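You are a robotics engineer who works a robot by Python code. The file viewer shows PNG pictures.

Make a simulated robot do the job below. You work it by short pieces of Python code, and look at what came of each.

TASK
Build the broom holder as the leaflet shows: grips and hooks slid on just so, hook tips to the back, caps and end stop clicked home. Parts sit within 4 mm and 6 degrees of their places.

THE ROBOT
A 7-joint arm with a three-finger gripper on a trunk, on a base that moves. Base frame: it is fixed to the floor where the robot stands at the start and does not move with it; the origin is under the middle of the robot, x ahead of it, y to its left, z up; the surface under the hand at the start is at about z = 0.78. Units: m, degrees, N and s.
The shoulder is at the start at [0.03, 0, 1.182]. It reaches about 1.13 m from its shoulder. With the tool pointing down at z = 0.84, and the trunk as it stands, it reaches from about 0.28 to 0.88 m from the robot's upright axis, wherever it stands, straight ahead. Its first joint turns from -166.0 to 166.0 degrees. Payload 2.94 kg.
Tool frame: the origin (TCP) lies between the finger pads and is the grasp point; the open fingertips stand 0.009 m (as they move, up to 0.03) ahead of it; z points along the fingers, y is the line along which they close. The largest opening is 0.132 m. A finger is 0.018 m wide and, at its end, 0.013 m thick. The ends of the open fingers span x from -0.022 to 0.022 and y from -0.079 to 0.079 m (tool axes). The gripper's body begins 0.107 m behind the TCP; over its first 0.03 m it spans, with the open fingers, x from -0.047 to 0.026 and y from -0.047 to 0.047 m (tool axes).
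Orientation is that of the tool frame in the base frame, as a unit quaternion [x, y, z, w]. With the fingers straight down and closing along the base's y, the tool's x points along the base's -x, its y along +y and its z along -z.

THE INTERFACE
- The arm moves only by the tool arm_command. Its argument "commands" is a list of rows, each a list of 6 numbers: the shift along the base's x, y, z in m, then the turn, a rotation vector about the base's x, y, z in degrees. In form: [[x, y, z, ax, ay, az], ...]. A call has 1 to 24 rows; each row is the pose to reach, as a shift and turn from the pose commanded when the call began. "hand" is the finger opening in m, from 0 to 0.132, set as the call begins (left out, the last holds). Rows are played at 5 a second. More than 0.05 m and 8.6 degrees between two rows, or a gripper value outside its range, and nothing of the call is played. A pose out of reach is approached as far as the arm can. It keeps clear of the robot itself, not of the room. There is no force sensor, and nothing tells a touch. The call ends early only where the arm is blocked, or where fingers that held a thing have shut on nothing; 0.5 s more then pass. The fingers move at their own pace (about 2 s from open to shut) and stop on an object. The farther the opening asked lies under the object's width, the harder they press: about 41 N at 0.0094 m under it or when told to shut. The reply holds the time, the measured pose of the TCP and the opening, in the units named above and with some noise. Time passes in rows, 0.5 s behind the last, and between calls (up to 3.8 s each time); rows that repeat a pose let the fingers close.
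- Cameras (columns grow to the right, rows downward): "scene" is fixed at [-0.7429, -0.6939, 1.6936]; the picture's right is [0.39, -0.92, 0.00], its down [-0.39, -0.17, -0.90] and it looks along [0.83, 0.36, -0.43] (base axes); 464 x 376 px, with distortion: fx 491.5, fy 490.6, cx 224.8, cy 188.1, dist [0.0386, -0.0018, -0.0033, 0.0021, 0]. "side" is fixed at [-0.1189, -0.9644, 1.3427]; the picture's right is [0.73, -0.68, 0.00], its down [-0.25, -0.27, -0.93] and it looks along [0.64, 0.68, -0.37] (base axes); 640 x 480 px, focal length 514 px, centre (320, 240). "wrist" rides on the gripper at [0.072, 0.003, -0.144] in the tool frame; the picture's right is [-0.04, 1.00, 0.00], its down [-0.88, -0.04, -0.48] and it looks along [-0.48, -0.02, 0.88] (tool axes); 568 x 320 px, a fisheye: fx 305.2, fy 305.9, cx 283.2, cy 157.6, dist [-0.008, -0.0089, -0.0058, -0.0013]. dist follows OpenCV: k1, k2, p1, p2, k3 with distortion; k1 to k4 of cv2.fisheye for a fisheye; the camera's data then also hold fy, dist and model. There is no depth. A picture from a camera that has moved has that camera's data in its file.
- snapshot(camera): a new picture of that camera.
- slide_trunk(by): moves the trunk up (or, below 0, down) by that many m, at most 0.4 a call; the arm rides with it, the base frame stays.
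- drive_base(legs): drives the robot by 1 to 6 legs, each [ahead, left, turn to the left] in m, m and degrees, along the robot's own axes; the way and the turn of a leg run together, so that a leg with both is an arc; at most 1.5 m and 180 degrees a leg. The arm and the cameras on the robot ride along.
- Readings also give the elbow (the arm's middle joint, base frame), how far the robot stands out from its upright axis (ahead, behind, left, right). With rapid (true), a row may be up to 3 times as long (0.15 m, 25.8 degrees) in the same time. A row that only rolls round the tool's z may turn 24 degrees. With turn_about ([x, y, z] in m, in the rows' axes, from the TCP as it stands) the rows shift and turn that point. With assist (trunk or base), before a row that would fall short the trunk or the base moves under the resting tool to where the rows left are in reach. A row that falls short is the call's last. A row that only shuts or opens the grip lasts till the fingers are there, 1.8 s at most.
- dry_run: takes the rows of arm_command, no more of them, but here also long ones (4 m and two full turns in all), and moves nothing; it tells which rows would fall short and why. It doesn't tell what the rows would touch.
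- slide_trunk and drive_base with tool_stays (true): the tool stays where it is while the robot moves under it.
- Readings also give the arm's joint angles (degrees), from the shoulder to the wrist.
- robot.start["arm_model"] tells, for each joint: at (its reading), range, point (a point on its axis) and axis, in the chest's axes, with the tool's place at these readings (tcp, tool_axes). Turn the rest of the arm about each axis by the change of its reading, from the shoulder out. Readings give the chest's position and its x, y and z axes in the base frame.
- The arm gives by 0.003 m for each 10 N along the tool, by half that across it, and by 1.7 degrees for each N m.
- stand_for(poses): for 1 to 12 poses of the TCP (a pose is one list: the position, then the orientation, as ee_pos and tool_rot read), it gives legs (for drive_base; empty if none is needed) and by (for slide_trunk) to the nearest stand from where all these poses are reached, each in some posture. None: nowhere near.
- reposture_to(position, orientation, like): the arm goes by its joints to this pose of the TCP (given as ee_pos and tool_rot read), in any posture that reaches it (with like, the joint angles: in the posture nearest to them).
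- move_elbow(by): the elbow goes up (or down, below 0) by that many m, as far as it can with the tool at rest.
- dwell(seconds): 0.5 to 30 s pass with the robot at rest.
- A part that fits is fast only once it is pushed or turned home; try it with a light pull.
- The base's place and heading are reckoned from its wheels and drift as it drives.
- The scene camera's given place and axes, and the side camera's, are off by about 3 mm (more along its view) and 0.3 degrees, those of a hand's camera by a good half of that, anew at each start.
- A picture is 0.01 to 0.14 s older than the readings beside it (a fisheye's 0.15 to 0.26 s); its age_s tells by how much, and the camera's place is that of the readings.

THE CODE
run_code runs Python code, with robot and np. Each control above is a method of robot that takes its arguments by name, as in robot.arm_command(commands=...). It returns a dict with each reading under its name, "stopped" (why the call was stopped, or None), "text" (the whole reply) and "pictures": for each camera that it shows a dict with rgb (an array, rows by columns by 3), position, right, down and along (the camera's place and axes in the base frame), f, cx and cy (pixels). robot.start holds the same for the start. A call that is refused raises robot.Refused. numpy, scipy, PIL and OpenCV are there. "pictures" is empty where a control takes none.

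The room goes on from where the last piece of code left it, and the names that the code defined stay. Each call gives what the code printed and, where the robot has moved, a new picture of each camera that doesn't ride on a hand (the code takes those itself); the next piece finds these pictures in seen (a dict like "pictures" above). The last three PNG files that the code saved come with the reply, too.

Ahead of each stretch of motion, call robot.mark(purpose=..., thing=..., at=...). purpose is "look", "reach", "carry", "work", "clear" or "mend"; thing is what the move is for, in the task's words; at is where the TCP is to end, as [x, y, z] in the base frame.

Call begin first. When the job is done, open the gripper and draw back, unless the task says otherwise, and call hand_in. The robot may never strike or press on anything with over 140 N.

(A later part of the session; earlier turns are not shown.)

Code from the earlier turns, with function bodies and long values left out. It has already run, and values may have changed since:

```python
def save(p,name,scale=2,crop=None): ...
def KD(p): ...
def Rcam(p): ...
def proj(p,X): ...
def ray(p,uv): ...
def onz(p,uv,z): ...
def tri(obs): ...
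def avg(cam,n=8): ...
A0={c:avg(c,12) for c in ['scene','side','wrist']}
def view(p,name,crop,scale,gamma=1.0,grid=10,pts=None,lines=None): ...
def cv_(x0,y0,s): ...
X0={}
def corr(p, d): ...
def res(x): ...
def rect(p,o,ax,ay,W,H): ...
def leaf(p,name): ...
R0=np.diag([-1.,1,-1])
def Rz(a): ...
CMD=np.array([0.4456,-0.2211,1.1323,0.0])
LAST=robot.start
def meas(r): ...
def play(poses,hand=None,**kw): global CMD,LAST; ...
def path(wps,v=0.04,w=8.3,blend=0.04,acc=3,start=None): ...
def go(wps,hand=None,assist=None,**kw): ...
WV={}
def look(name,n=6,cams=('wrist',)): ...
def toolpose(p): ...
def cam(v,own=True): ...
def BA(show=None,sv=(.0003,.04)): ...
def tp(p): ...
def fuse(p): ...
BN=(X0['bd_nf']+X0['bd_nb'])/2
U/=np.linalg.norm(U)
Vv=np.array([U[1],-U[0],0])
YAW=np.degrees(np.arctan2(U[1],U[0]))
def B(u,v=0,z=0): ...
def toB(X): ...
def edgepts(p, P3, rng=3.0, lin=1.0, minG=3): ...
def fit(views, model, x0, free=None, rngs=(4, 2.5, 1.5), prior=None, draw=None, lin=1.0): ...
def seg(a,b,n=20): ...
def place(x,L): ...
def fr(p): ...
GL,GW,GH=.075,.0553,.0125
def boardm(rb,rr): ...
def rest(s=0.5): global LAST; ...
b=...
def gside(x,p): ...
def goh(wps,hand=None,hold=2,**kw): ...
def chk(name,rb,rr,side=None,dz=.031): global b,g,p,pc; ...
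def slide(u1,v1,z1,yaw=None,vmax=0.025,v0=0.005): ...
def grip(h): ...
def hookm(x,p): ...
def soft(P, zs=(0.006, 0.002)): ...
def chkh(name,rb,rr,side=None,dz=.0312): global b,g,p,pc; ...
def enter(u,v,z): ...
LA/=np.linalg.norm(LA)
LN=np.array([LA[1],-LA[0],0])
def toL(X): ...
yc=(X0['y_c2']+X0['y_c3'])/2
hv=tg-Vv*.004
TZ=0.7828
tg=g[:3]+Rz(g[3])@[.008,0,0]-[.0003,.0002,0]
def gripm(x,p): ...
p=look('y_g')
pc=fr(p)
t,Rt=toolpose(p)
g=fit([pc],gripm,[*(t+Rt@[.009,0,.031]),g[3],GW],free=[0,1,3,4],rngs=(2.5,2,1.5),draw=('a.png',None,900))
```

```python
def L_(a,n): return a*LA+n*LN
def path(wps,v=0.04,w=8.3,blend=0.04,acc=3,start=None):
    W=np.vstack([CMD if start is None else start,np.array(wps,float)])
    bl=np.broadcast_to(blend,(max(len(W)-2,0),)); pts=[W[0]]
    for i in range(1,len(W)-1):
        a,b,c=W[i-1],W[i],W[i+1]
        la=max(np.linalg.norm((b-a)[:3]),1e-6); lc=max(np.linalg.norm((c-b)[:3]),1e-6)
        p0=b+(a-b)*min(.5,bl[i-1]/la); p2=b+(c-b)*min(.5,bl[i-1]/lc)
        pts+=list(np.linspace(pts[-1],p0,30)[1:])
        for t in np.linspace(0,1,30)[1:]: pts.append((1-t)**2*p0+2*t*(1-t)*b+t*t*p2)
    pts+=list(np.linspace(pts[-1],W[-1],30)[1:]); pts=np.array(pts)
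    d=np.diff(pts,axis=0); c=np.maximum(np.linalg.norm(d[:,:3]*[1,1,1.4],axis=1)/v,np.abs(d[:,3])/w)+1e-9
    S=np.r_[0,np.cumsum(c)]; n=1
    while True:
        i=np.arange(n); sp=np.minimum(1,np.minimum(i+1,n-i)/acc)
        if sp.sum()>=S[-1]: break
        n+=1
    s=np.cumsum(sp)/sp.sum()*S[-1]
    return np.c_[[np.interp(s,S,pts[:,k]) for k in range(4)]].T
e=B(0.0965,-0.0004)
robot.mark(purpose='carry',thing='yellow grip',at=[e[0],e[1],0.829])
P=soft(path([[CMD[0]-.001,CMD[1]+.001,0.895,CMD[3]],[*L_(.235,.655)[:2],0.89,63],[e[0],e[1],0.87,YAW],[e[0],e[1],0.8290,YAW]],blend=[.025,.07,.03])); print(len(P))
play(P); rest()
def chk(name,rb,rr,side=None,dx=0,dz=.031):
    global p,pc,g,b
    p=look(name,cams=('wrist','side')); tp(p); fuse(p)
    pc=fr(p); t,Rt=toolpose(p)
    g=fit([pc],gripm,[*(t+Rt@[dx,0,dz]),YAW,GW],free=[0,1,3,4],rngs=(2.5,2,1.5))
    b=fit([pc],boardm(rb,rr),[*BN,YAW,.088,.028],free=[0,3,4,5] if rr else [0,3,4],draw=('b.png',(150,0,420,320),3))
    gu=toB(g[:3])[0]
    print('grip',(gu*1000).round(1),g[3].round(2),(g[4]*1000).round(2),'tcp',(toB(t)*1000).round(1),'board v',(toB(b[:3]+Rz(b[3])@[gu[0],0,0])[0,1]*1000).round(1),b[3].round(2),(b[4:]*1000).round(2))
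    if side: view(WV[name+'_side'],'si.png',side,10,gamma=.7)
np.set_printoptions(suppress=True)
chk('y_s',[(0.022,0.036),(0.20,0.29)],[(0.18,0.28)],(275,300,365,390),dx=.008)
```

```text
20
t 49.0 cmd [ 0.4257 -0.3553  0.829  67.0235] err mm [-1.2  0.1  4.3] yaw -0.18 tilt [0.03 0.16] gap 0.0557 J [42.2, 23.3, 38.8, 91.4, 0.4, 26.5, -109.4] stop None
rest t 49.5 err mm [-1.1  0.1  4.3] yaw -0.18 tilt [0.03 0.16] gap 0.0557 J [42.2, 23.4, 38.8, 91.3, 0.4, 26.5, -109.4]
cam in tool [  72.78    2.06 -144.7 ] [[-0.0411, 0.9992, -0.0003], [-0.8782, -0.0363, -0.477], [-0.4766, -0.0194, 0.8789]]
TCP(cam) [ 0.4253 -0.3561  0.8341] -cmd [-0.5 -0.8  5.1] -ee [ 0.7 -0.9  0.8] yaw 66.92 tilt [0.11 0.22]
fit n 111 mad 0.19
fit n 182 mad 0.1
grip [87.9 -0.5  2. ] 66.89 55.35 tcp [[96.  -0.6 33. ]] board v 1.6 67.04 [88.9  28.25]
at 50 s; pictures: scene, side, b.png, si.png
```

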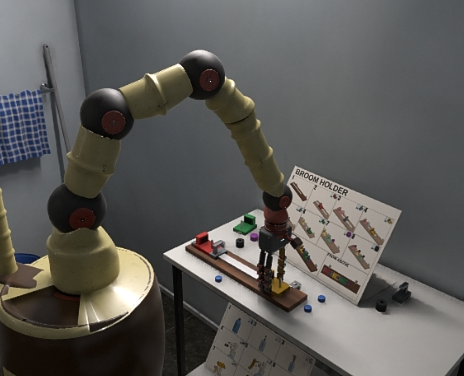

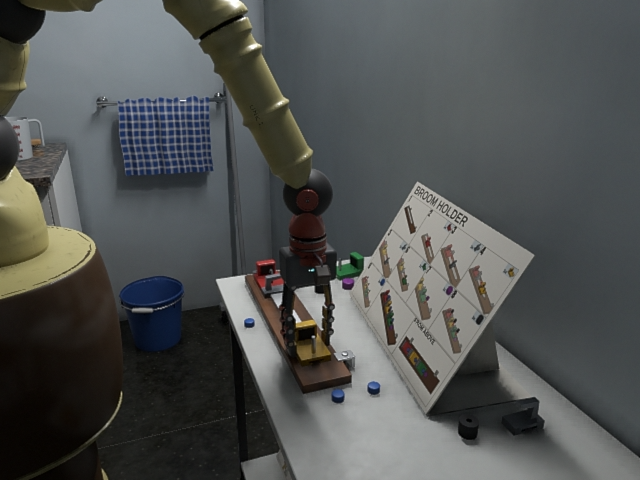

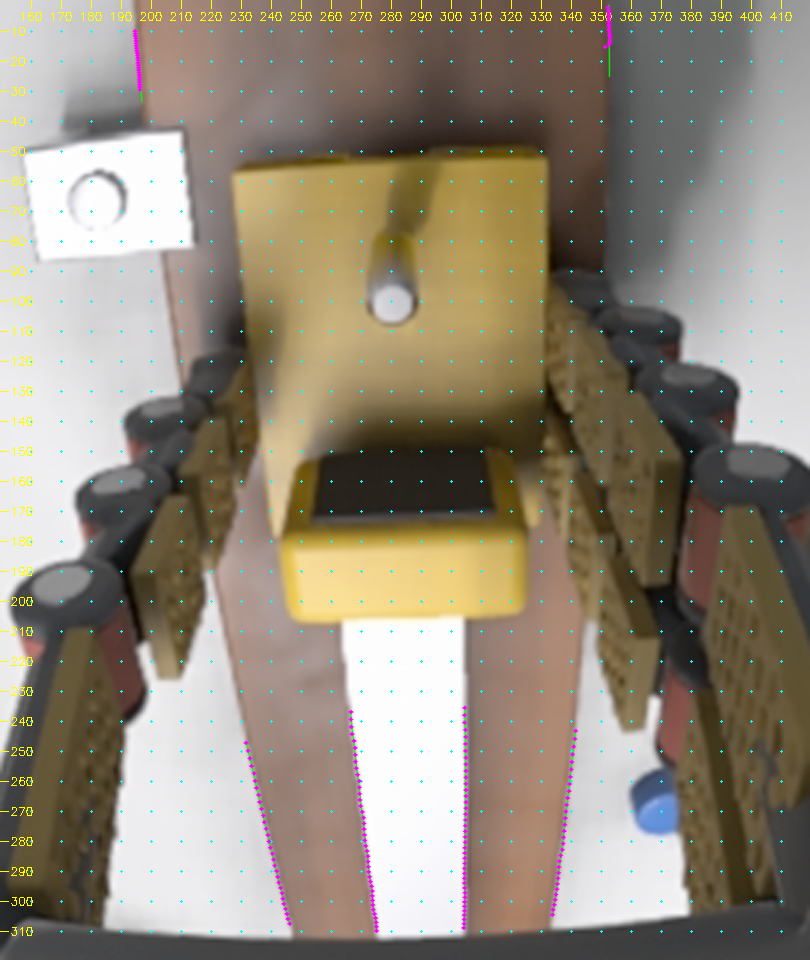

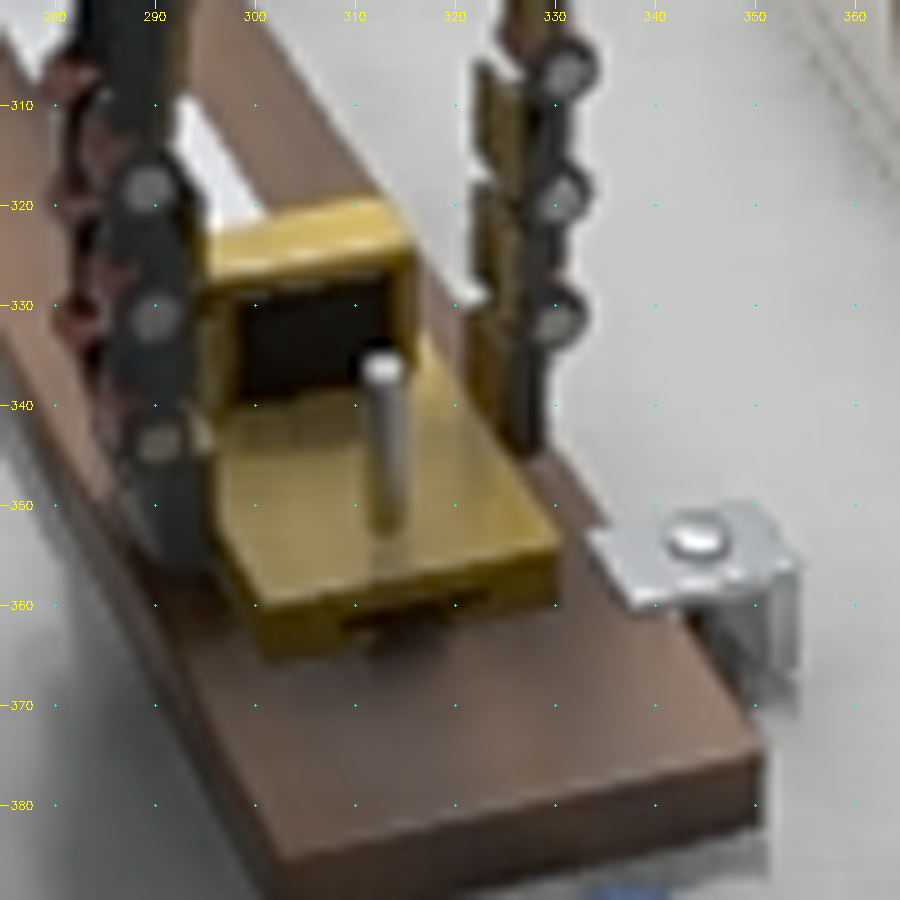

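```python
f=B(0.2905); robot.mark(purpose='work',thing='yellow grip, slid along the rail',at=[f[0],f[1],0.83])
def enter(u,v,z):
    u0=toB(CMD[:3])[0,0]
    r=go([[*B(u0+.005,v)[:2],z,CMD[3]],[*B(u,v)[:2],z,CMD[3]]],v=0.006,acc=1)
    lag=u-toB(r['ee_pos'])[0,0]; print('lag',lag); return lag<0.0035
if enter(0.112,0.0011,0.8295):
    slide(0.2908,0.0002,0.8308); rest()
    chk('y_f',[(0.218,0.24)],[(0.22,0.238)],(225,225,325,325),dx=.008)
```

```text
t 50.4 cmd [ 0.4332 -0.3416  0.8295 67.0235] err mm [-1.5 -1.1  3.6] yaw -0.02 tilt [-0.06  0.1 ] gap 0.0557 J [40.6, 23.0, 39.0, 91.7, 0.3, 26.2, -107.8] stop None
lag 0.0016153946639846373
t 53.2 cmd [ 0.5021 -0.1766  0.8308 67.0235] err mm [-1.6 -4.5  2.3] yaw -0.02 tilt [-0.03 -0.16] gap 0.0557 J [20.7, 20.2, 40.5, 95.3, -0.4, 23.8, -87.4] stop None
rest t 53.7 err mm [-1.6 -4.4  2.4] yaw -0.02 tilt [-0.03 -0.16] gap 0.0557 J [20.6, 20.2, 40.5, 95.3, -0.7, 23.8, -86.9]
cam in tool [  70.23    3.95 -144.11] [[-0.0426, 0.9991, -0.0017], [-0.8794, -0.0383, -0.4745], [-0.4741, -0.0187, 0.8803]]
TCP(cam) [ 0.5002 -0.1791  0.8332] -cmd [-2.  -2.5  2.4] -ee [-0.3  1.9  0. ] yaw 66.99 tilt [-0.09 -0.21]
fit n 102 mad 0.21
fit n 105 mad 0.07
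grip [280.2   0.3   2.6] 67.0 55.35 tcp [[288.5   0.2  33.5]] board v 0.9 67.0 [88.84 28.06]
at 54 s; pictures: scene, side, b.png, si.png
```

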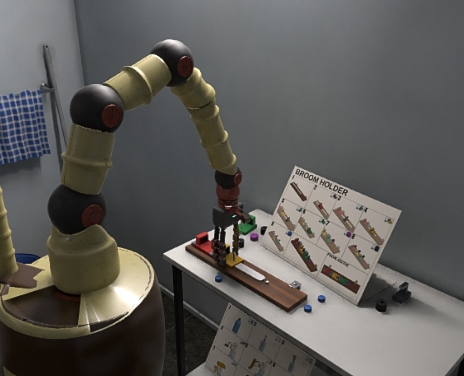

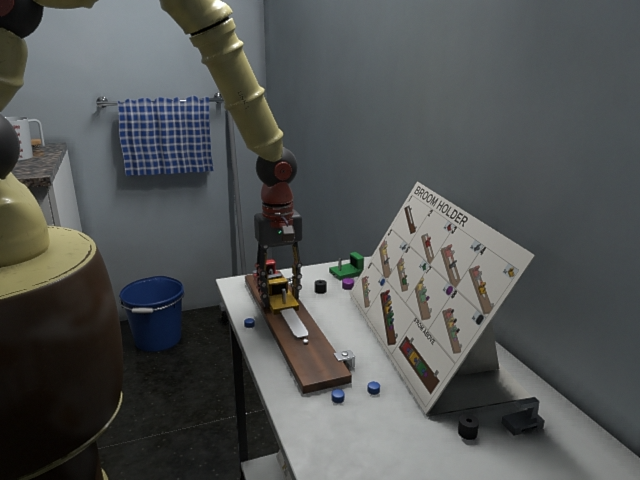

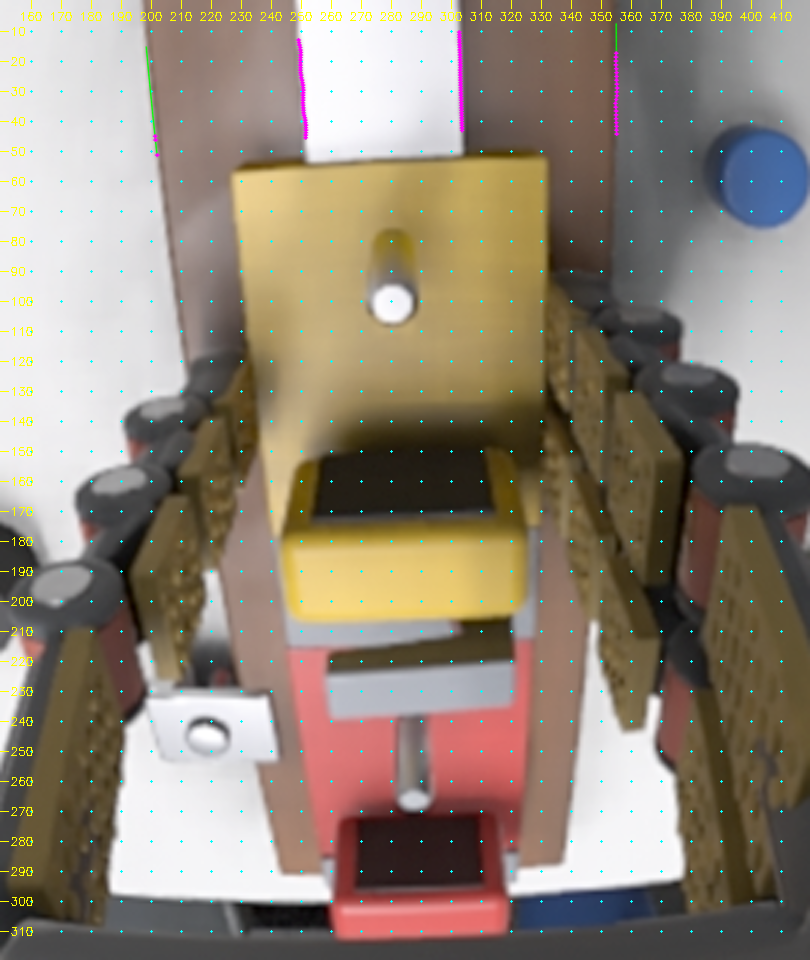

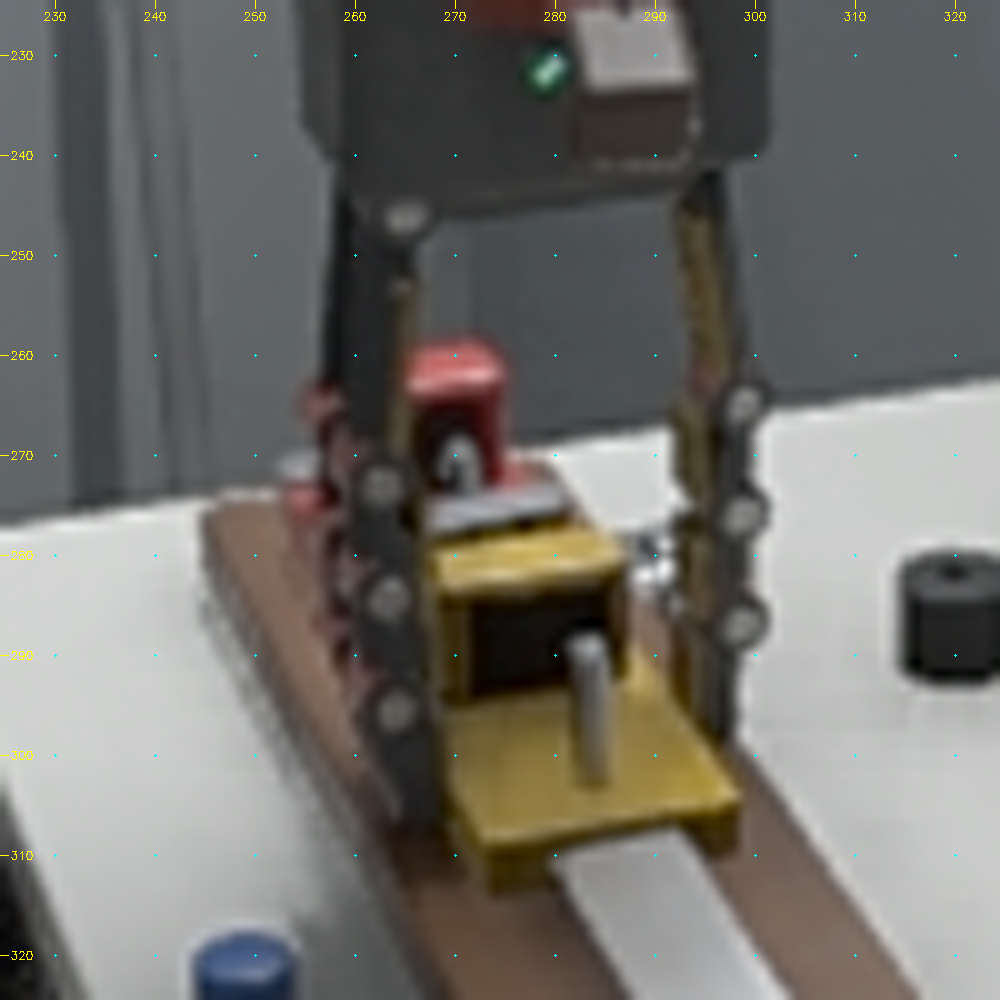

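```python
s6=cv_(440,380,11)
ct=onz(cam('side'),[s6(682,402),s6(1152,445)],TZ+GH); cb=onz(cam('side'),[s6(680,470),s6(815,610),s6(1140,535)],TZ); print(ct,cb)
c=ct.mean(0); d=cb[2]-cb[1]; hy=np.degrees(np.arctan2(d[1],d[0]))-90; print(c,hy,toL(c),toB(c))
def hook2(x,p):
    w=GW/2;l=.015
    if p['cam']=='side': L=[seg([-l+.002,-w,0],[l-.002,-w,0],12),seg([-l,-w+.002,GH],[-l,0.005,GH],15),seg([l,-w+.002,0],[l,-.009,0],8),seg([.004,w,GH],[l-.001,w,GH],6),seg([l,w,.002],[l,w,GH-.002],5),seg([-l,-w,.002],[-l,-w,GH-.002],5),seg([l,-.012,GH],[l,.012,GH],10)]
    else: L=[seg([-l+.002,-w,0],[l-.002,-w,0],8),seg([-l,-w+.002,GH],[-l,0.0,GH],8),seg([l,w,.002],[l,w,GH-.002],4),seg([-l,-w,.002],[-l,-w,GH-.002],4)]
    return place(x,L)
h=fit([cam('side'),cam('scene')],hook2,[*c[:2],TZ,hy],free=[0,1,3],rngs=(1.5,1.2,1),draw=('a.png',None,1000)); print(h,toL(h[:3]),np.hypot(*h[:2]))
print('roller3',toL(X0['roll3']))
tg=h[:3]-Rz(h[3])@[.008,0,0]
print(robot.dry_run(commands=[[0,0,.065,0,0,0],[.36-CMD[0],-.62-CMD[1],.07,0,0,-120],[tg[0]-CMD[0],tg[1]-CMD[1],.05,0,0,h[3]-CMD[3]],[tg[0]-CMD[0],tg[1]-CMD[1],-.018,0,0,h[3]-CMD[3]]])['text'])
view(cam('side'),'si.png',(400,230,600,460),5,gamma=.6);
print('foot plate',toL(onz(cam('side'),[(440,413.2),(515,400.5),(498.5,368),(460,375)],TZ+.002)))
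```

```text
[[ 0.52677407 -0.69044     0.7953    ]
 [ 0.56680425 -0.73970875  0.7953    ]] [[ 0.52828798 -0.69109877  0.7828    ]
 [ 0.51640646 -0.71772034  0.7828    ]
 [ 0.56340412 -0.7416451   0.7828    ]]
[ 0.54678916 -0.71507437  0.7953    ] -116.97895875135501 [[-0.36221225  0.82408254  0.7953    ]] [[-0.18752216  0.25151045 -0.00355957]]
fit n 81 mad 0.19
[   0.54688429   -0.71492748    0.7828     -113.10077001] [[-0.36203769  0.82409492  0.7828    ]] 0.9001131763109056
roller3 [[-0.35582416  0.73388     0.80576605]]
would fall short: row 3, 4 (row 3: the arm is stretched; short by 0.011 m and 3.0 degrees; no clear posture reaches the last pose from here; it does with the base 0.0 m ahead and -0.1 to the left; it does with the tool turned by [-12.0, -28.0, 0.0] degrees about the base axes; with assist the robot looks for a place from which the rows are in reach)
foot plate [[-0.30980919  0.71147289  0.7848    ]
 [-0.31186686  0.84569127  0.7848    ]
 [-0.2256386   0.86930652  0.7848    ]
 [-0.22741348  0.79136301  0.7848    ]]
at 54 s; pictures: scene, side, a.png, si.png
```

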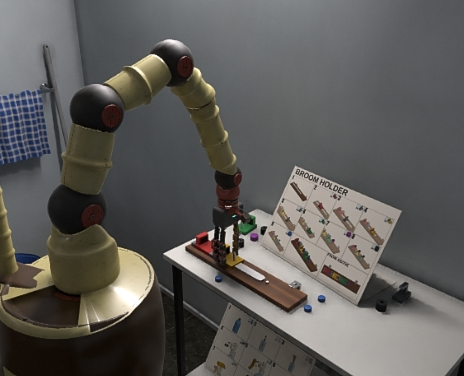

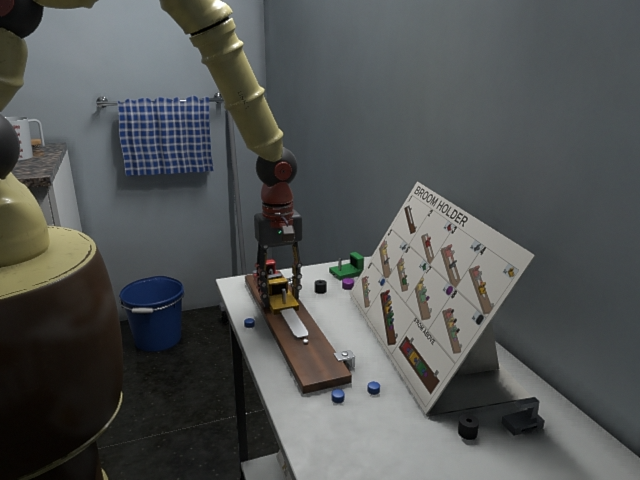

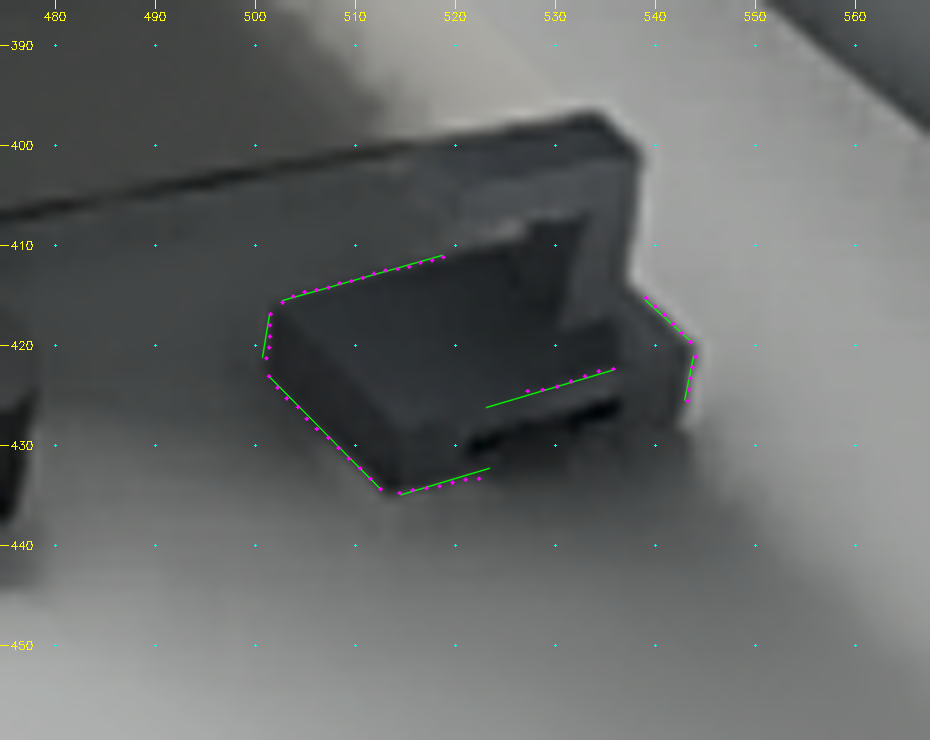

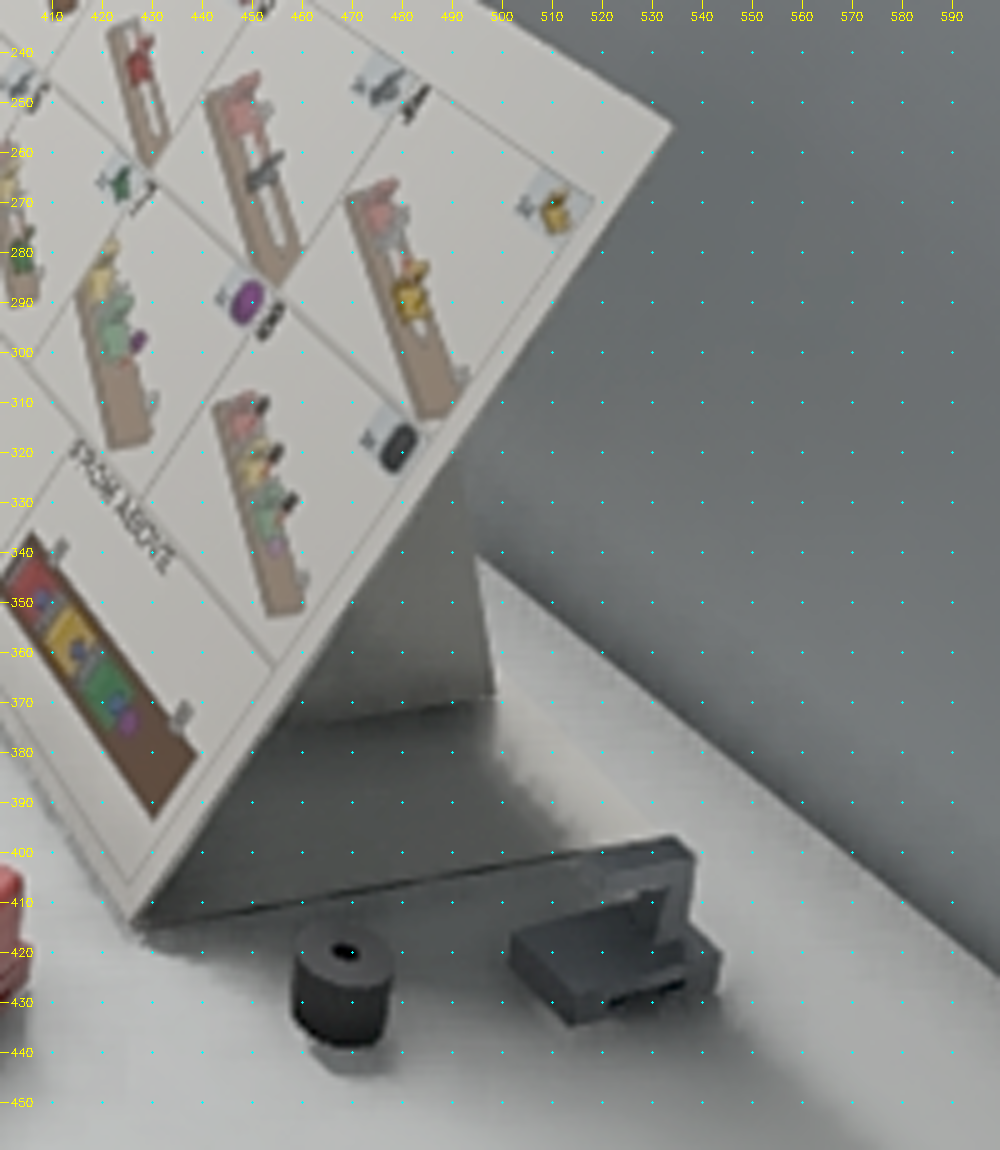

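```python
H2=h.copy()
robot.mark(purpose='clear',thing='yellow grip',at=[CMD[0],CMD[1],0.895])
grip(0.070)
go([CMD[0],CMD[1],0.895,YAW],acc=2)
tg=H2[:3]-U*.008
robot.mark(purpose='reach',thing='second hook',at=[tg[0],tg[1],0.814])
pre=LAST
r=robot.drive_base(legs=[[0,-0.09,0]]); print(pre['text']); print(r['text']); LAST=r
```

```text
t 55.0 cmd [ 0.5021 -0.1766  0.8308 67.0235] err mm [0.2 1.8 1.9] yaw -0.02 tilt [ 0.16 -0.03] gap 0.0702 J [20.5, 20.2, 40.6, 95.3, 0.2, 23.6, -87.7] stop None
t 56.2 cmd [ 0.5021 -0.1766  0.895  67.0235] err mm [-0.8  1.4  1.8] yaw -0.02 tilt [ 0.16 -0.03] gap 0.0702 J [20.5, 14.1, 37.7, 98.2, 0.1, 29.7, -87.6] stop None
time_s: 56.2
ee_pos: [0.5013, -0.1752, 0.8968]
tool_rot: [-0.552, 0.834, -0.001, 0.001]
finger_gap: 0.0702
joint angles: [20.5, 14.1, 37.7, 98.2, 0.1, 29.7, -87.6]
elbow: [0.27, -0.0891, 1.5058]
joints allow a turn about the tool's z of: [260.0, -80.0]
trunk travel left (down, up): [-0.246, 0.294]
robot x, y, heading: [0.0007, 0.003, -0.0]
stands out: [0.565, 0.27, 0.27, 0.27]
chest position: [0.0046, -0.0005, 1.1819]
chest axes: [[1.0, 0.0, -0.0042], [0.0, 1.0, 0.0005], [0.0042, -0.0005, 1.0]]
time_s: 57.4
ee_pos: [0.502, -0.2603, 0.8976]
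tool_rot: [-0.553, 0.833, -0.003, 0.0]
finger_gap: 0.0702
joint angles: [20.2, 13.9, 37.7, 98.3, 0.0, 29.7, -87.3]
elbow: [0.271, -0.1784, 1.5046]
trunk travel left (down, up): [-0.246, 0.294]
robot x, y, heading: [-0.0025, -0.0889, 0.1]
stands out: [0.564, 0.27, 0.272, 0.27]
chest position: [0.0043, -0.0862, 1.1814]
chest axes: [[1.0, 0.0004, -0.0041], [-0.0004, 1.0, -0.0022], [0.0041, 0.0022, 1.0]]
at 57 s; pictures: scene, side
```

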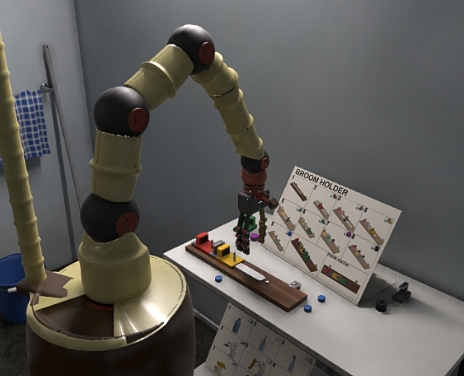

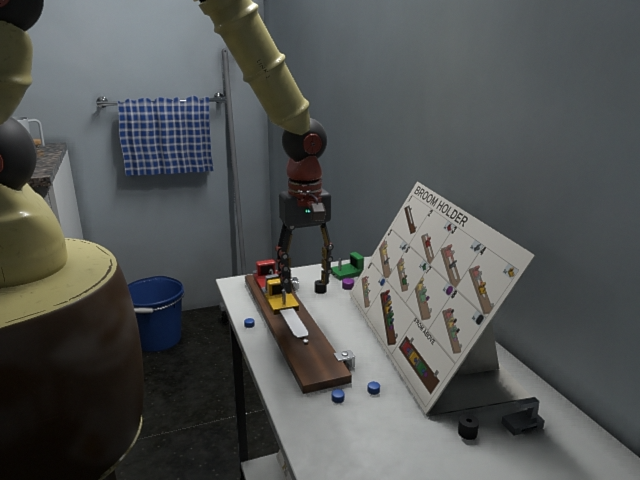

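```python
CMD=CMD+[-0.0032+0.0003,-0.0919+0.0009,0,0.1]
rest(1.0); print(LAST['text'])
p=look('drv',cams=('wrist','side')); tp(p); fuse(p); pc=fr(p)
view(pc,'w.png',(120,0,440,320),4,gamma=.8,pts=[X0[k] for k in ['cap3','roll1','screw2','bd_ff','bd_fb','stud','purple']]);
```

```text
rest t 58.4 err mm [3.2 4.1 3.2] yaw -0.12 tilt [0.1  0.06] gap 0.0702 J [20.4, 14.0, 37.7, 98.3, 0.1, 29.8, -87.6]
time_s: 58.4
ee_pos: [0.5024, -0.2635, 0.8982]
tool_rot: [-0.552, 0.834, 0.0, 0.001]
finger_gap: 0.0702
joint angles: [20.4, 14.0, 37.7, 98.3, 0.1, 29.8, -87.6]
elbow: [0.2672, -0.1779, 1.5066]
trunk travel left (down, up): [-0.246, 0.294]
robot x, y, heading: [-0.0025, -0.0888, 0.1]
stands out: [0.565, 0.27, 0.27, 0.27]
chest position: [0.0047, -0.0885, 1.1812]
chest axes: [[1.0, 0.0004, -0.0042], [-0.0004, 1.0, 0.0005], [0.0042, -0.0005, 1.0]]
cam in tool [  71.57    3.69 -143.82] [[-0.0426, 0.9991, 0.0003], [-0.8794, -0.0374, -0.4746], [-0.4741, -0.0205, 0.8802]]
TCP(cam) [ 0.5021 -0.2631  0.8979] -cmd [2.8 4.5 2.9] -ee [-0.3  0.4 -0.3] yaw 66.99 tilt [ 0.14 -0.04]
at 58 s; pictures: scene, side, w.png
```

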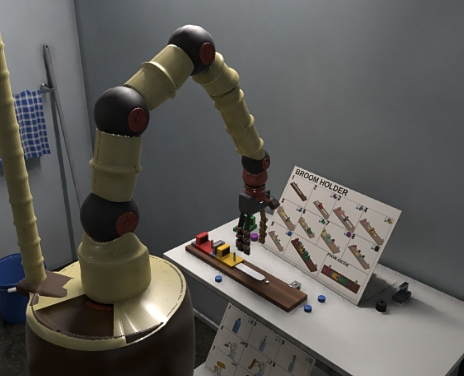

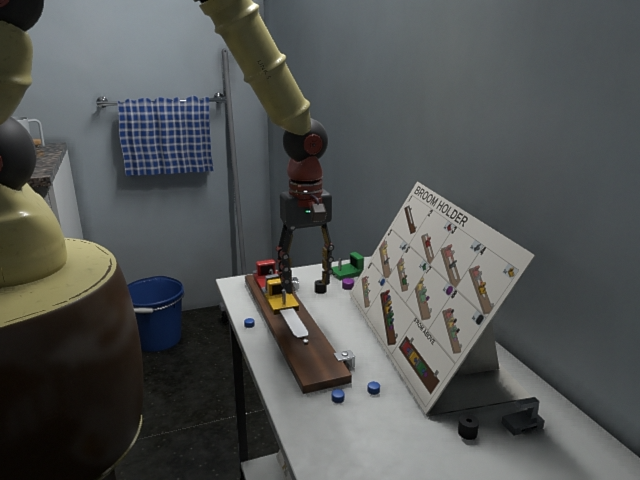

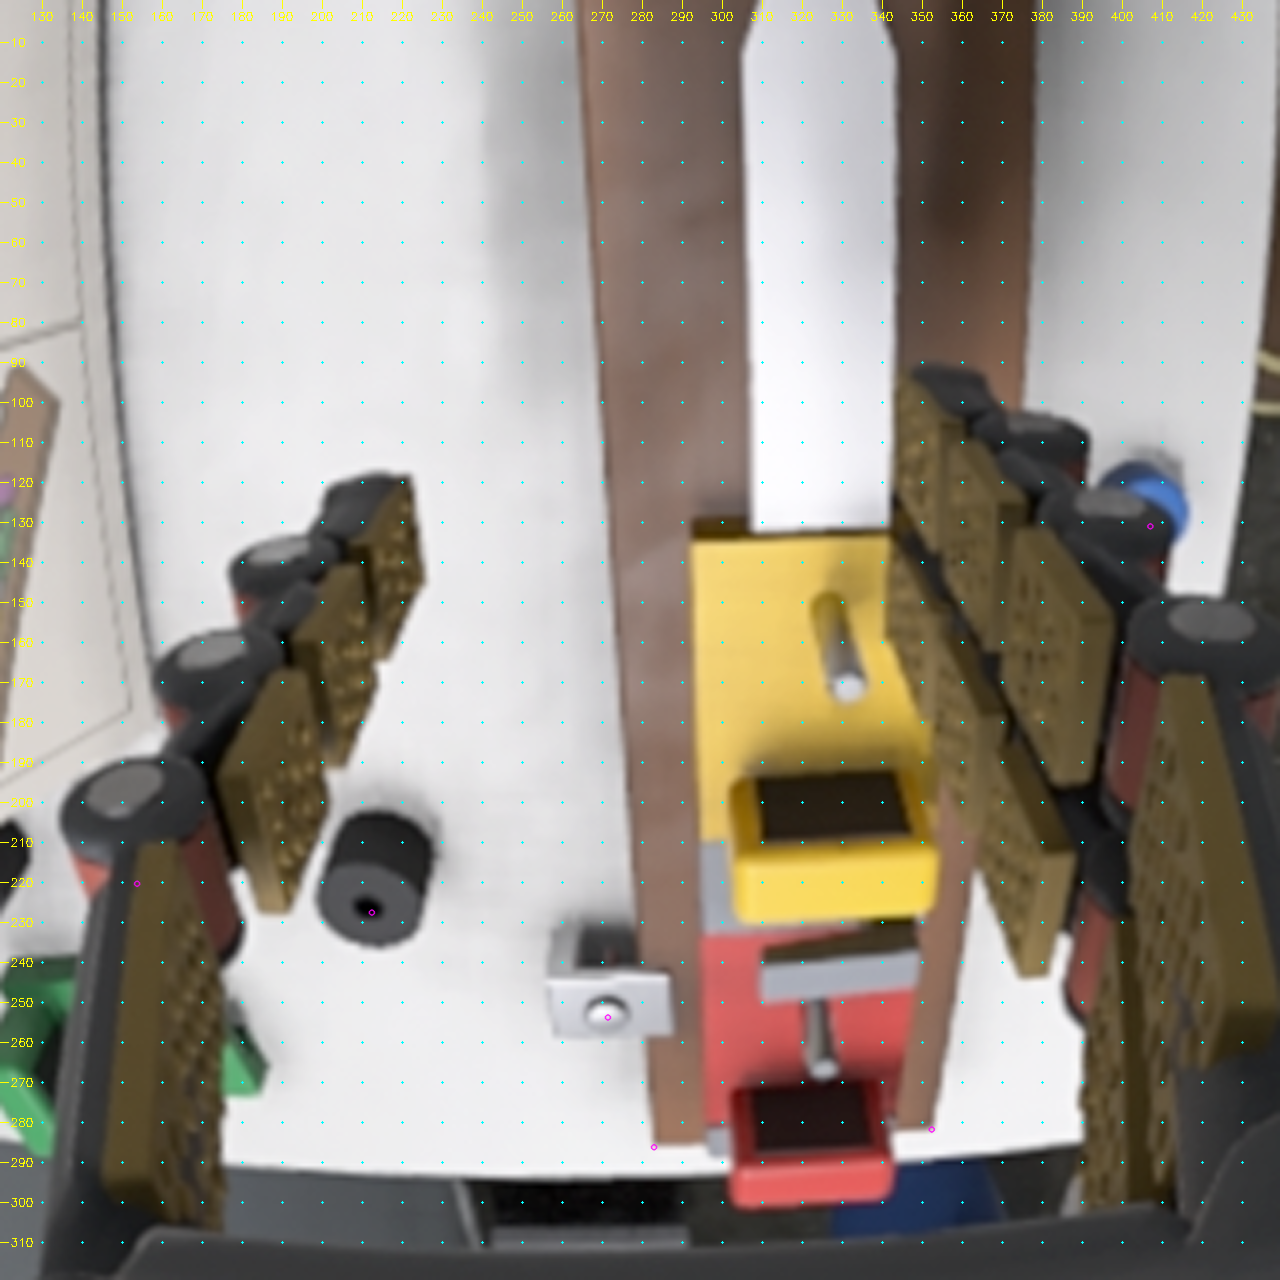

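```python
wd=cv_(120,0,4)
CMD=np.array([0.5021,-0.2646,0.895,YAW+.03]); p['cmd']=CMD.copy(); fuse(p); pc=fr(p)
for k,uv in [('roll1',wd(368,908)),('screw2',wd(606,1014)),('bd_fb',wd(655,1147)),('bd_ff',wd(932,1131))]:
    print(k,((onz(pc,uv,X0[k][2])[0]-X0[k])*1000).round(1))
b=fit([pc],boardm([(0.145,0.2)],[(0.155,0.2)]),[*BN,YAW,.088,.028],free=[0,4,5]); print(b,toB(b[:3])*1000)
print(toB(onz(pc,[wd(849,687),wd(824,1068)],0.8435))*1000, toB(onz(pc,[wd(690,542)],0.8115))*1000)
```

```text
roll1 [ 1.3 -0.3  0. ]
screw2 [1. 0. 0.]
bd_fb [0.9 1.6 0. ]
bd_ff [1.3 2.5 0. ]
fit n 140 mad 0.08
[ 0.3898539  -0.44425138  0.79885957 67.0235363   0.08942333  0.02850524] [[0.55502252 1.30904595 0.        ]]
[[258.76410686  -0.21598352  44.64043212]
 [366.36996003   0.35255008  44.64043212]] [[242.22848765  28.43698331  12.64043212]]
at 58 s; pictures: none, as the robot has not moved
```

```python
CMD[0]-=0.0005
def boxp(x,y,z,n=7): return np.array(np.meshgrid(np.linspace(*x,n),np.linspace(*y,n),np.linspace(*z,n))).reshape(3,-1).T
def hand_pts(gap):
    h=gap/2; an=np.linspace(0,2*np.pi,24)
    cyl=np.array([[.043*np.cos(a),.043*np.sin(a),z] for a in an for z in np.linspace(-.30,-.17,10)])
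    return np.vstack([boxp((-.047,.03),(-.047,.047),(-.175,-.107),11),boxp((.05,.10),(-.015,.02),(-.178,-.138)),boxp((-.022,.022),(h,h+.019),(-.06,.026)),boxp((-.009,.009),(-h-.019,-h),(-.06,.026)),cyl])
def leafclr(P,gap):
    o=X0['lf_br']; ex=LA; W=.419; ey=X0['lf_tr']-o; ey-=ex*(ey@ex); H=np.linalg.norm(ey); ey=ey/H; ez=np.cross(ex,ey); hp=hand_pts(gap); out=[]
    P=np.vstack([CMD,P]); P=np.vstack([np.linspace(P[i],P[i+1],4)[1:] for i in range(len(P)-1)])
    for q in P:
        X=hp@(Rz(q[3])@R0).T+q[:3]-o; a,b_,c=X@ex,X@ey,X@ez
        out.append(np.sqrt((a-np.clip(a,0,W))**2+(b_-np.clip(b_,0,H))**2+c**2).min())
    return (np.array(out).reshape(-1,3).min(1)*1000).round()
hv=tg-U*.010
P=path([[*L_(-.40,.63)[:2],0.89,YAW],[hv[0],hv[1],0.872,YAW]],blend=.08,acc=4); c=leafclr(P,.07); print(len(P),c, leafclr(np.array([[tg[0],tg[1],z,YAW] for z in (.87,.85,.83,.814)]),.07))
assert c.min()>15
play(P); rest()
p=look('h2_h',cams=('wrist','side')); tp(p); fuse(p); pc=fr(p); t,Rt=toolpose(p)
view(pc,'w.png',(0,0,568,320),2.5,grid=20,gamma=.7,lines=[(X0['lf_br'],X0['lf_tr'])]); view(WV['h2_h_side'],'si.png',(440,150,640,450),4,gamma=.7)
def hookm2(x,p):
    w=x[4]/2;l=x[5]/2
    return place(x,[seg([-l+.002,w,GH],[l-.002,w,GH],25),seg([-l+.002,-w,GH],[l-.002,-w,GH],25),seg([-l,-w+.002,GH],[-l,w-.002,GH],40),seg([l,w-.0015,GH],[l,w-.007,GH],8),seg([l,-w+.001,GH],[l,-w+.003,GH],4)])
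h=fit([pc],hookm2,[*H2[:3],YAW,GW,.0295],free=[0,1,3,4,5],rngs=(3,2,1.2),draw=('a.png',None,900)); print(h,(h[:3]-t)@Rt)
```

```text
18 [98. 95. 91. 86. 80. 75. 69. 64. 59. 54. 52. 56. 65. 42. 27. 24. 24. 24.] [ 0. 14. 16. 17.]
t 62.6 cmd [ 0.5399 -0.7315  0.872  67.0235] err mm [-1.5 -0.   3.6] yaw -0.02 tilt [-0.06  0.1 ] gap 0.0702 J [51.8, 62.5, 12.8, 41.8, 0.1, 62.5, -118.8] stop None
rest t 63.1 err mm [-1.1 -0.3  4.2] yaw -0.02 tilt [0.13 0.22] gap 0.0702 J [51.8, 62.6, 12.8, 41.8, 0.1, 62.5, -118.8]
cam in tool [  72.02    3.19 -143.52] [[-0.0427, 0.9991, -0.0011], [-0.8809, -0.0382, -0.4718], [-0.4714, -0.0192, 0.8817]]
TCP(cam) [ 0.5384 -0.7323  0.8754] -cmd [-1.5 -0.8  3.4] -ee [-0.4 -0.5 -0.8] yaw 66.98 tilt [ 0.02 -0.  ]
fit n 31 mad 0.1
[ 0.57284293 -0.72584342  0.7828     60.21331035 -0.00446378  0.03182626] [-0.01859288 -0.02852799  0.09163485]
at 63 s; pictures: scene, side, w.png, si.png, a.png
```

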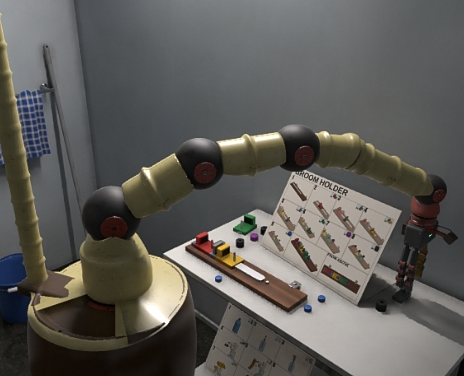

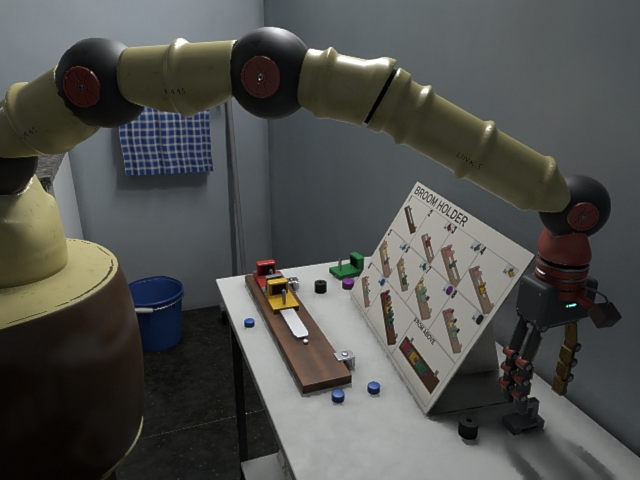

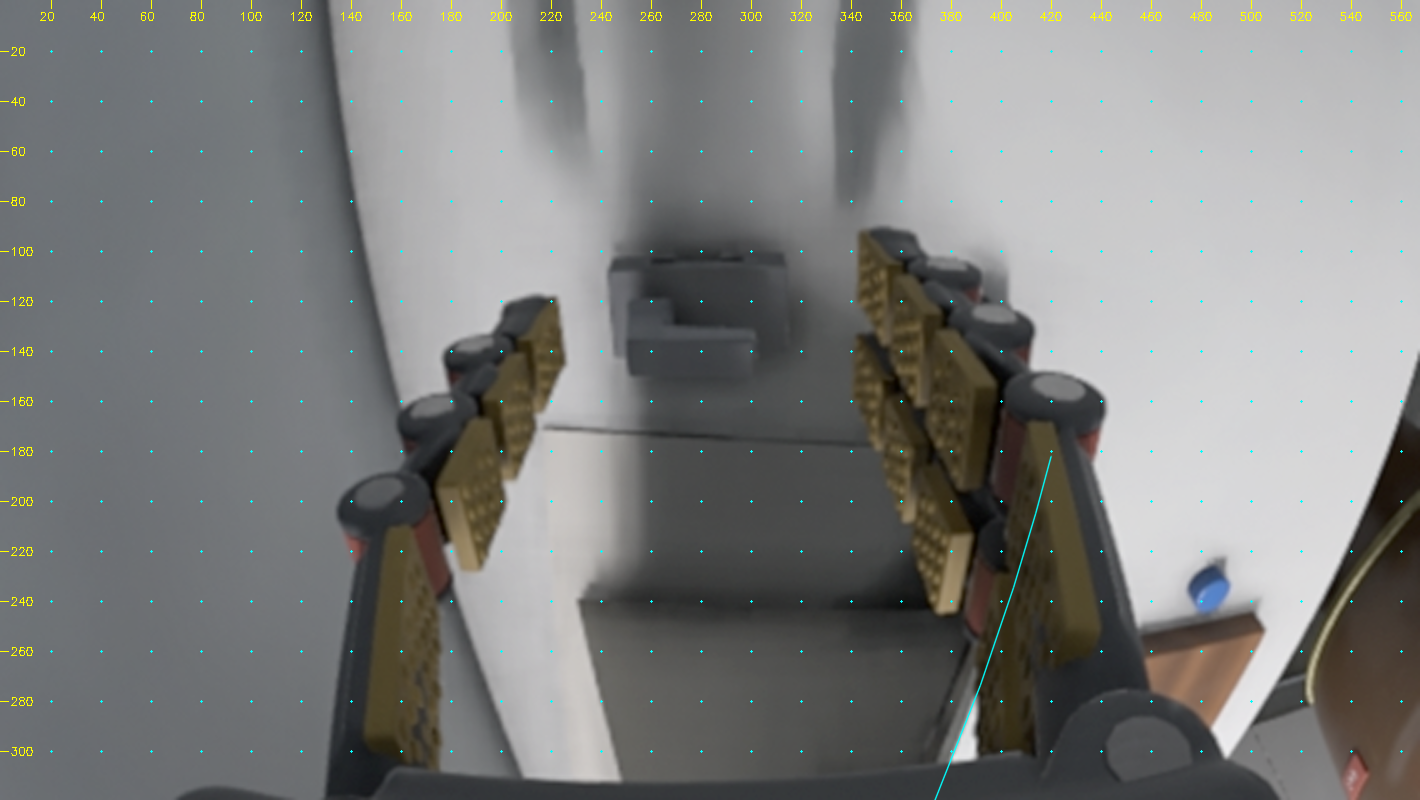

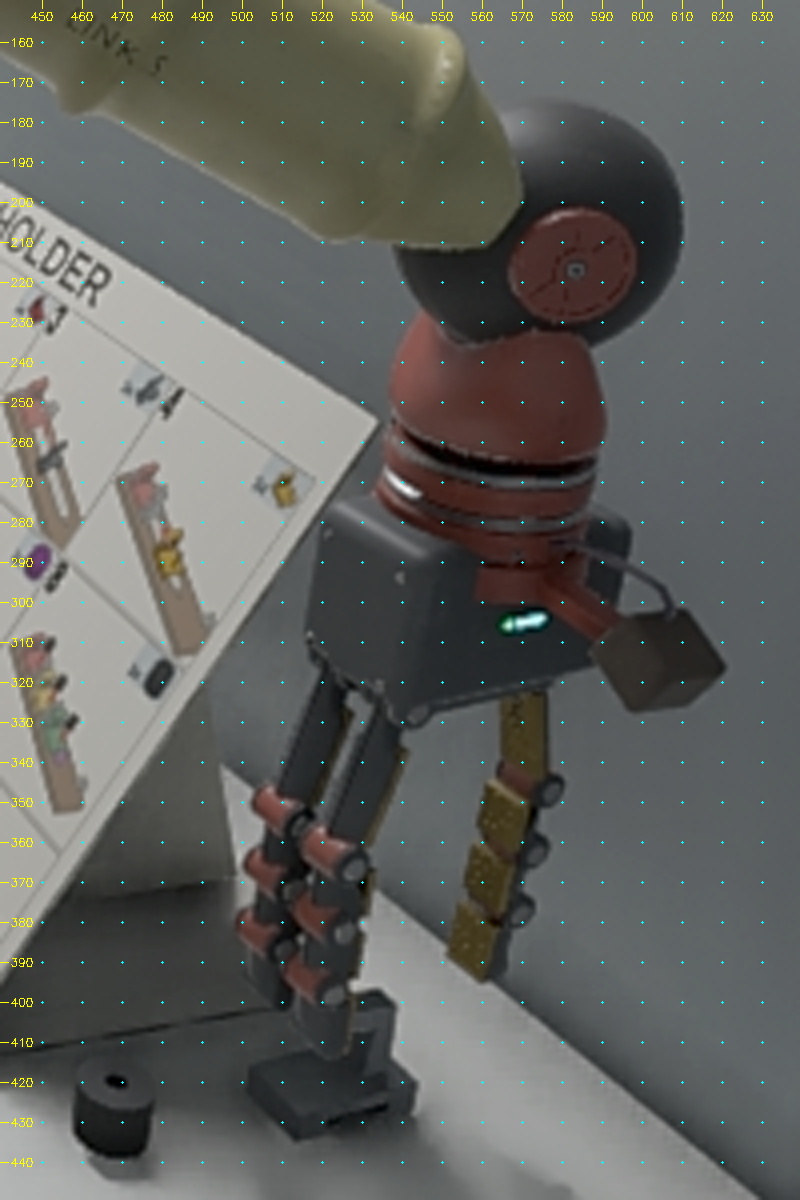

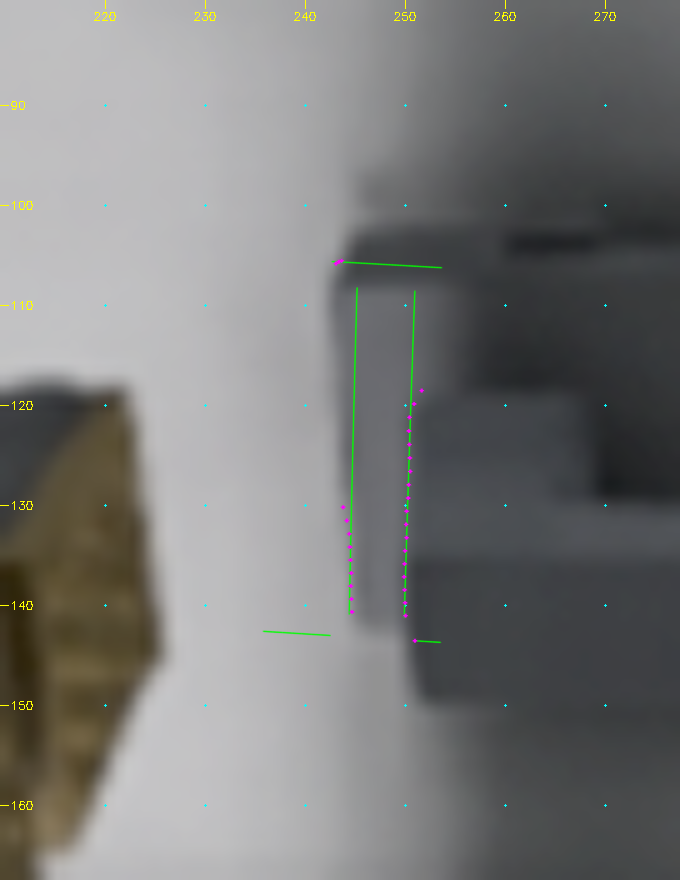

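```python
CMD[2]+=0.0016; p['cmd']=CMD.copy(); fuse(p); pc=fr(p); t,Rt=toolpose(p)
def boost(p,k=3):
    q=dict(p); q['rgbf']=255*np.tanh(p['rgbf']*k/255*.8); q['rgb']=q['rgbf'].astype(np.uint8); return q
h=fit([boost(pc,4)],hookm2,[*(H2[:3]+[.0005,0,0]),YAW,GW,.0295],free=[0,1,3,4,5],rngs=(2.5,2,1.2),prior=[.005,.005,1,3,.002,.001],draw=('a.png',None,1000)); print(h,(h[:3]-t)@Rt,t-CMD[:3])
print('plate edge',toL(onz(pc,[(222,171.5),(340,177.3)],TZ+.002)))
```

```text
fit n 71 mad 0.16
[ 0.54553531 -0.71517189  0.7828     60.79522242  0.05367498  0.02944905] [-0.01773968  0.00077864  0.09230647] [-0.000643   -0.00044601  0.00147398]
plate edge [[-0.30833981  0.8762905   0.7848    ]
 [-0.30828238  0.76933379  0.7848    ]]
at 63 s; pictures: a.png
```

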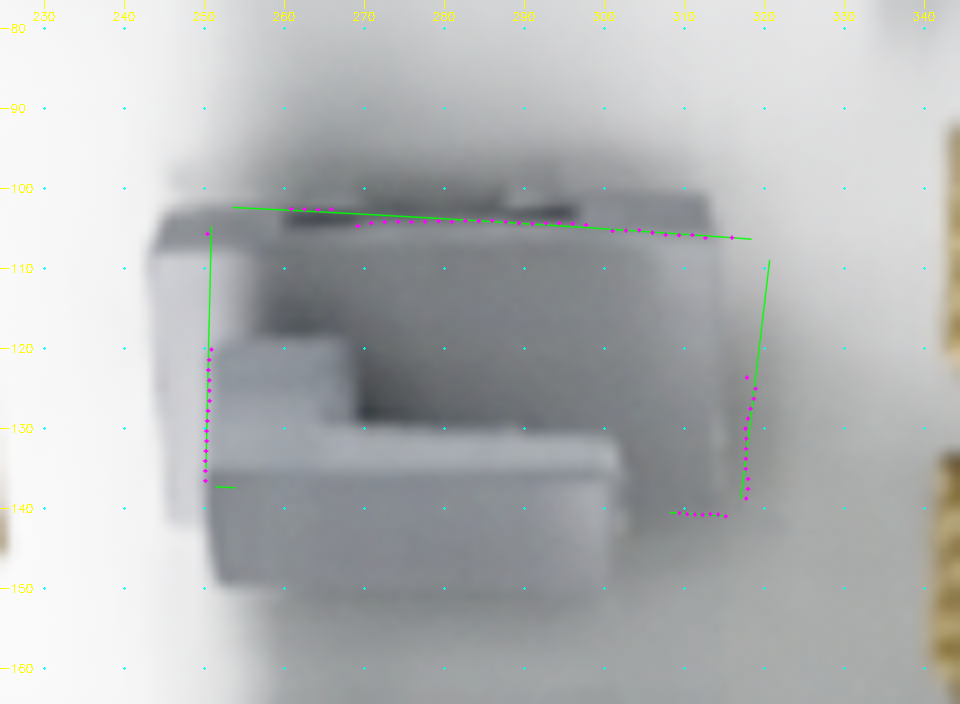

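```python
c=onz(pc,[(243.2,108.2),(314.3,106),(245,142.5)],TZ+GH); d=c[0]-c[1]; hy=np.degrees(np.arctan2(d[1],d[0]))+90; hc=(c[1]+c[2])/2; print(hc,hy,np.linalg.norm(d),np.linalg.norm(c[2]-c[0]))
def hookm3(x,p):
    w=x[4]/2;l=x[5]/2
    return place(x,[seg([-l+.002,w,GH],[l-.002,w,GH],25),seg([-l+.002,-w,GH],[l-.002,-w,GH],25),seg([-l,-w+.002,GH],[-l,-w+.009,GH],10),seg([-l,w-.002,GH],[-l,w-.009,GH],10),seg([l,-w+.001,GH],[l,-w+.003,GH],4)])
h=fit([boost(pc,3)],hookm3,[*hc[:2],TZ,hy,GW,.0295],free=[0,1,3,4,5],rngs=(1.5,1.2),prior=[.005,.005,1,3,.002,.001],draw=('a.png',None,1000)); print(h,(h[:3]-t)@Rt)
tg=h[:3]-Rz(h[3])@[.008,0,0]; print(toL(tg),leafclr(np.array([[tg[0],tg[1],z,h[3]] for z in (.85,.83,.814)]),.07))
```

```text
[ 0.5508037  -0.71536158  0.7953    ] 66.20675808729982 0.054637773048691454 0.029312239629728135
fit n 73 mad 0.13
[ 0.55036081 -0.71520531  0.7828     66.58337857  0.05603345  0.02933258] [-0.01959518 -0.00367599  0.09231179]
[[-0.36856629  0.82803371  0.7828    ]] [14. 14. 15.]
at 63 s; pictures: a.png
```

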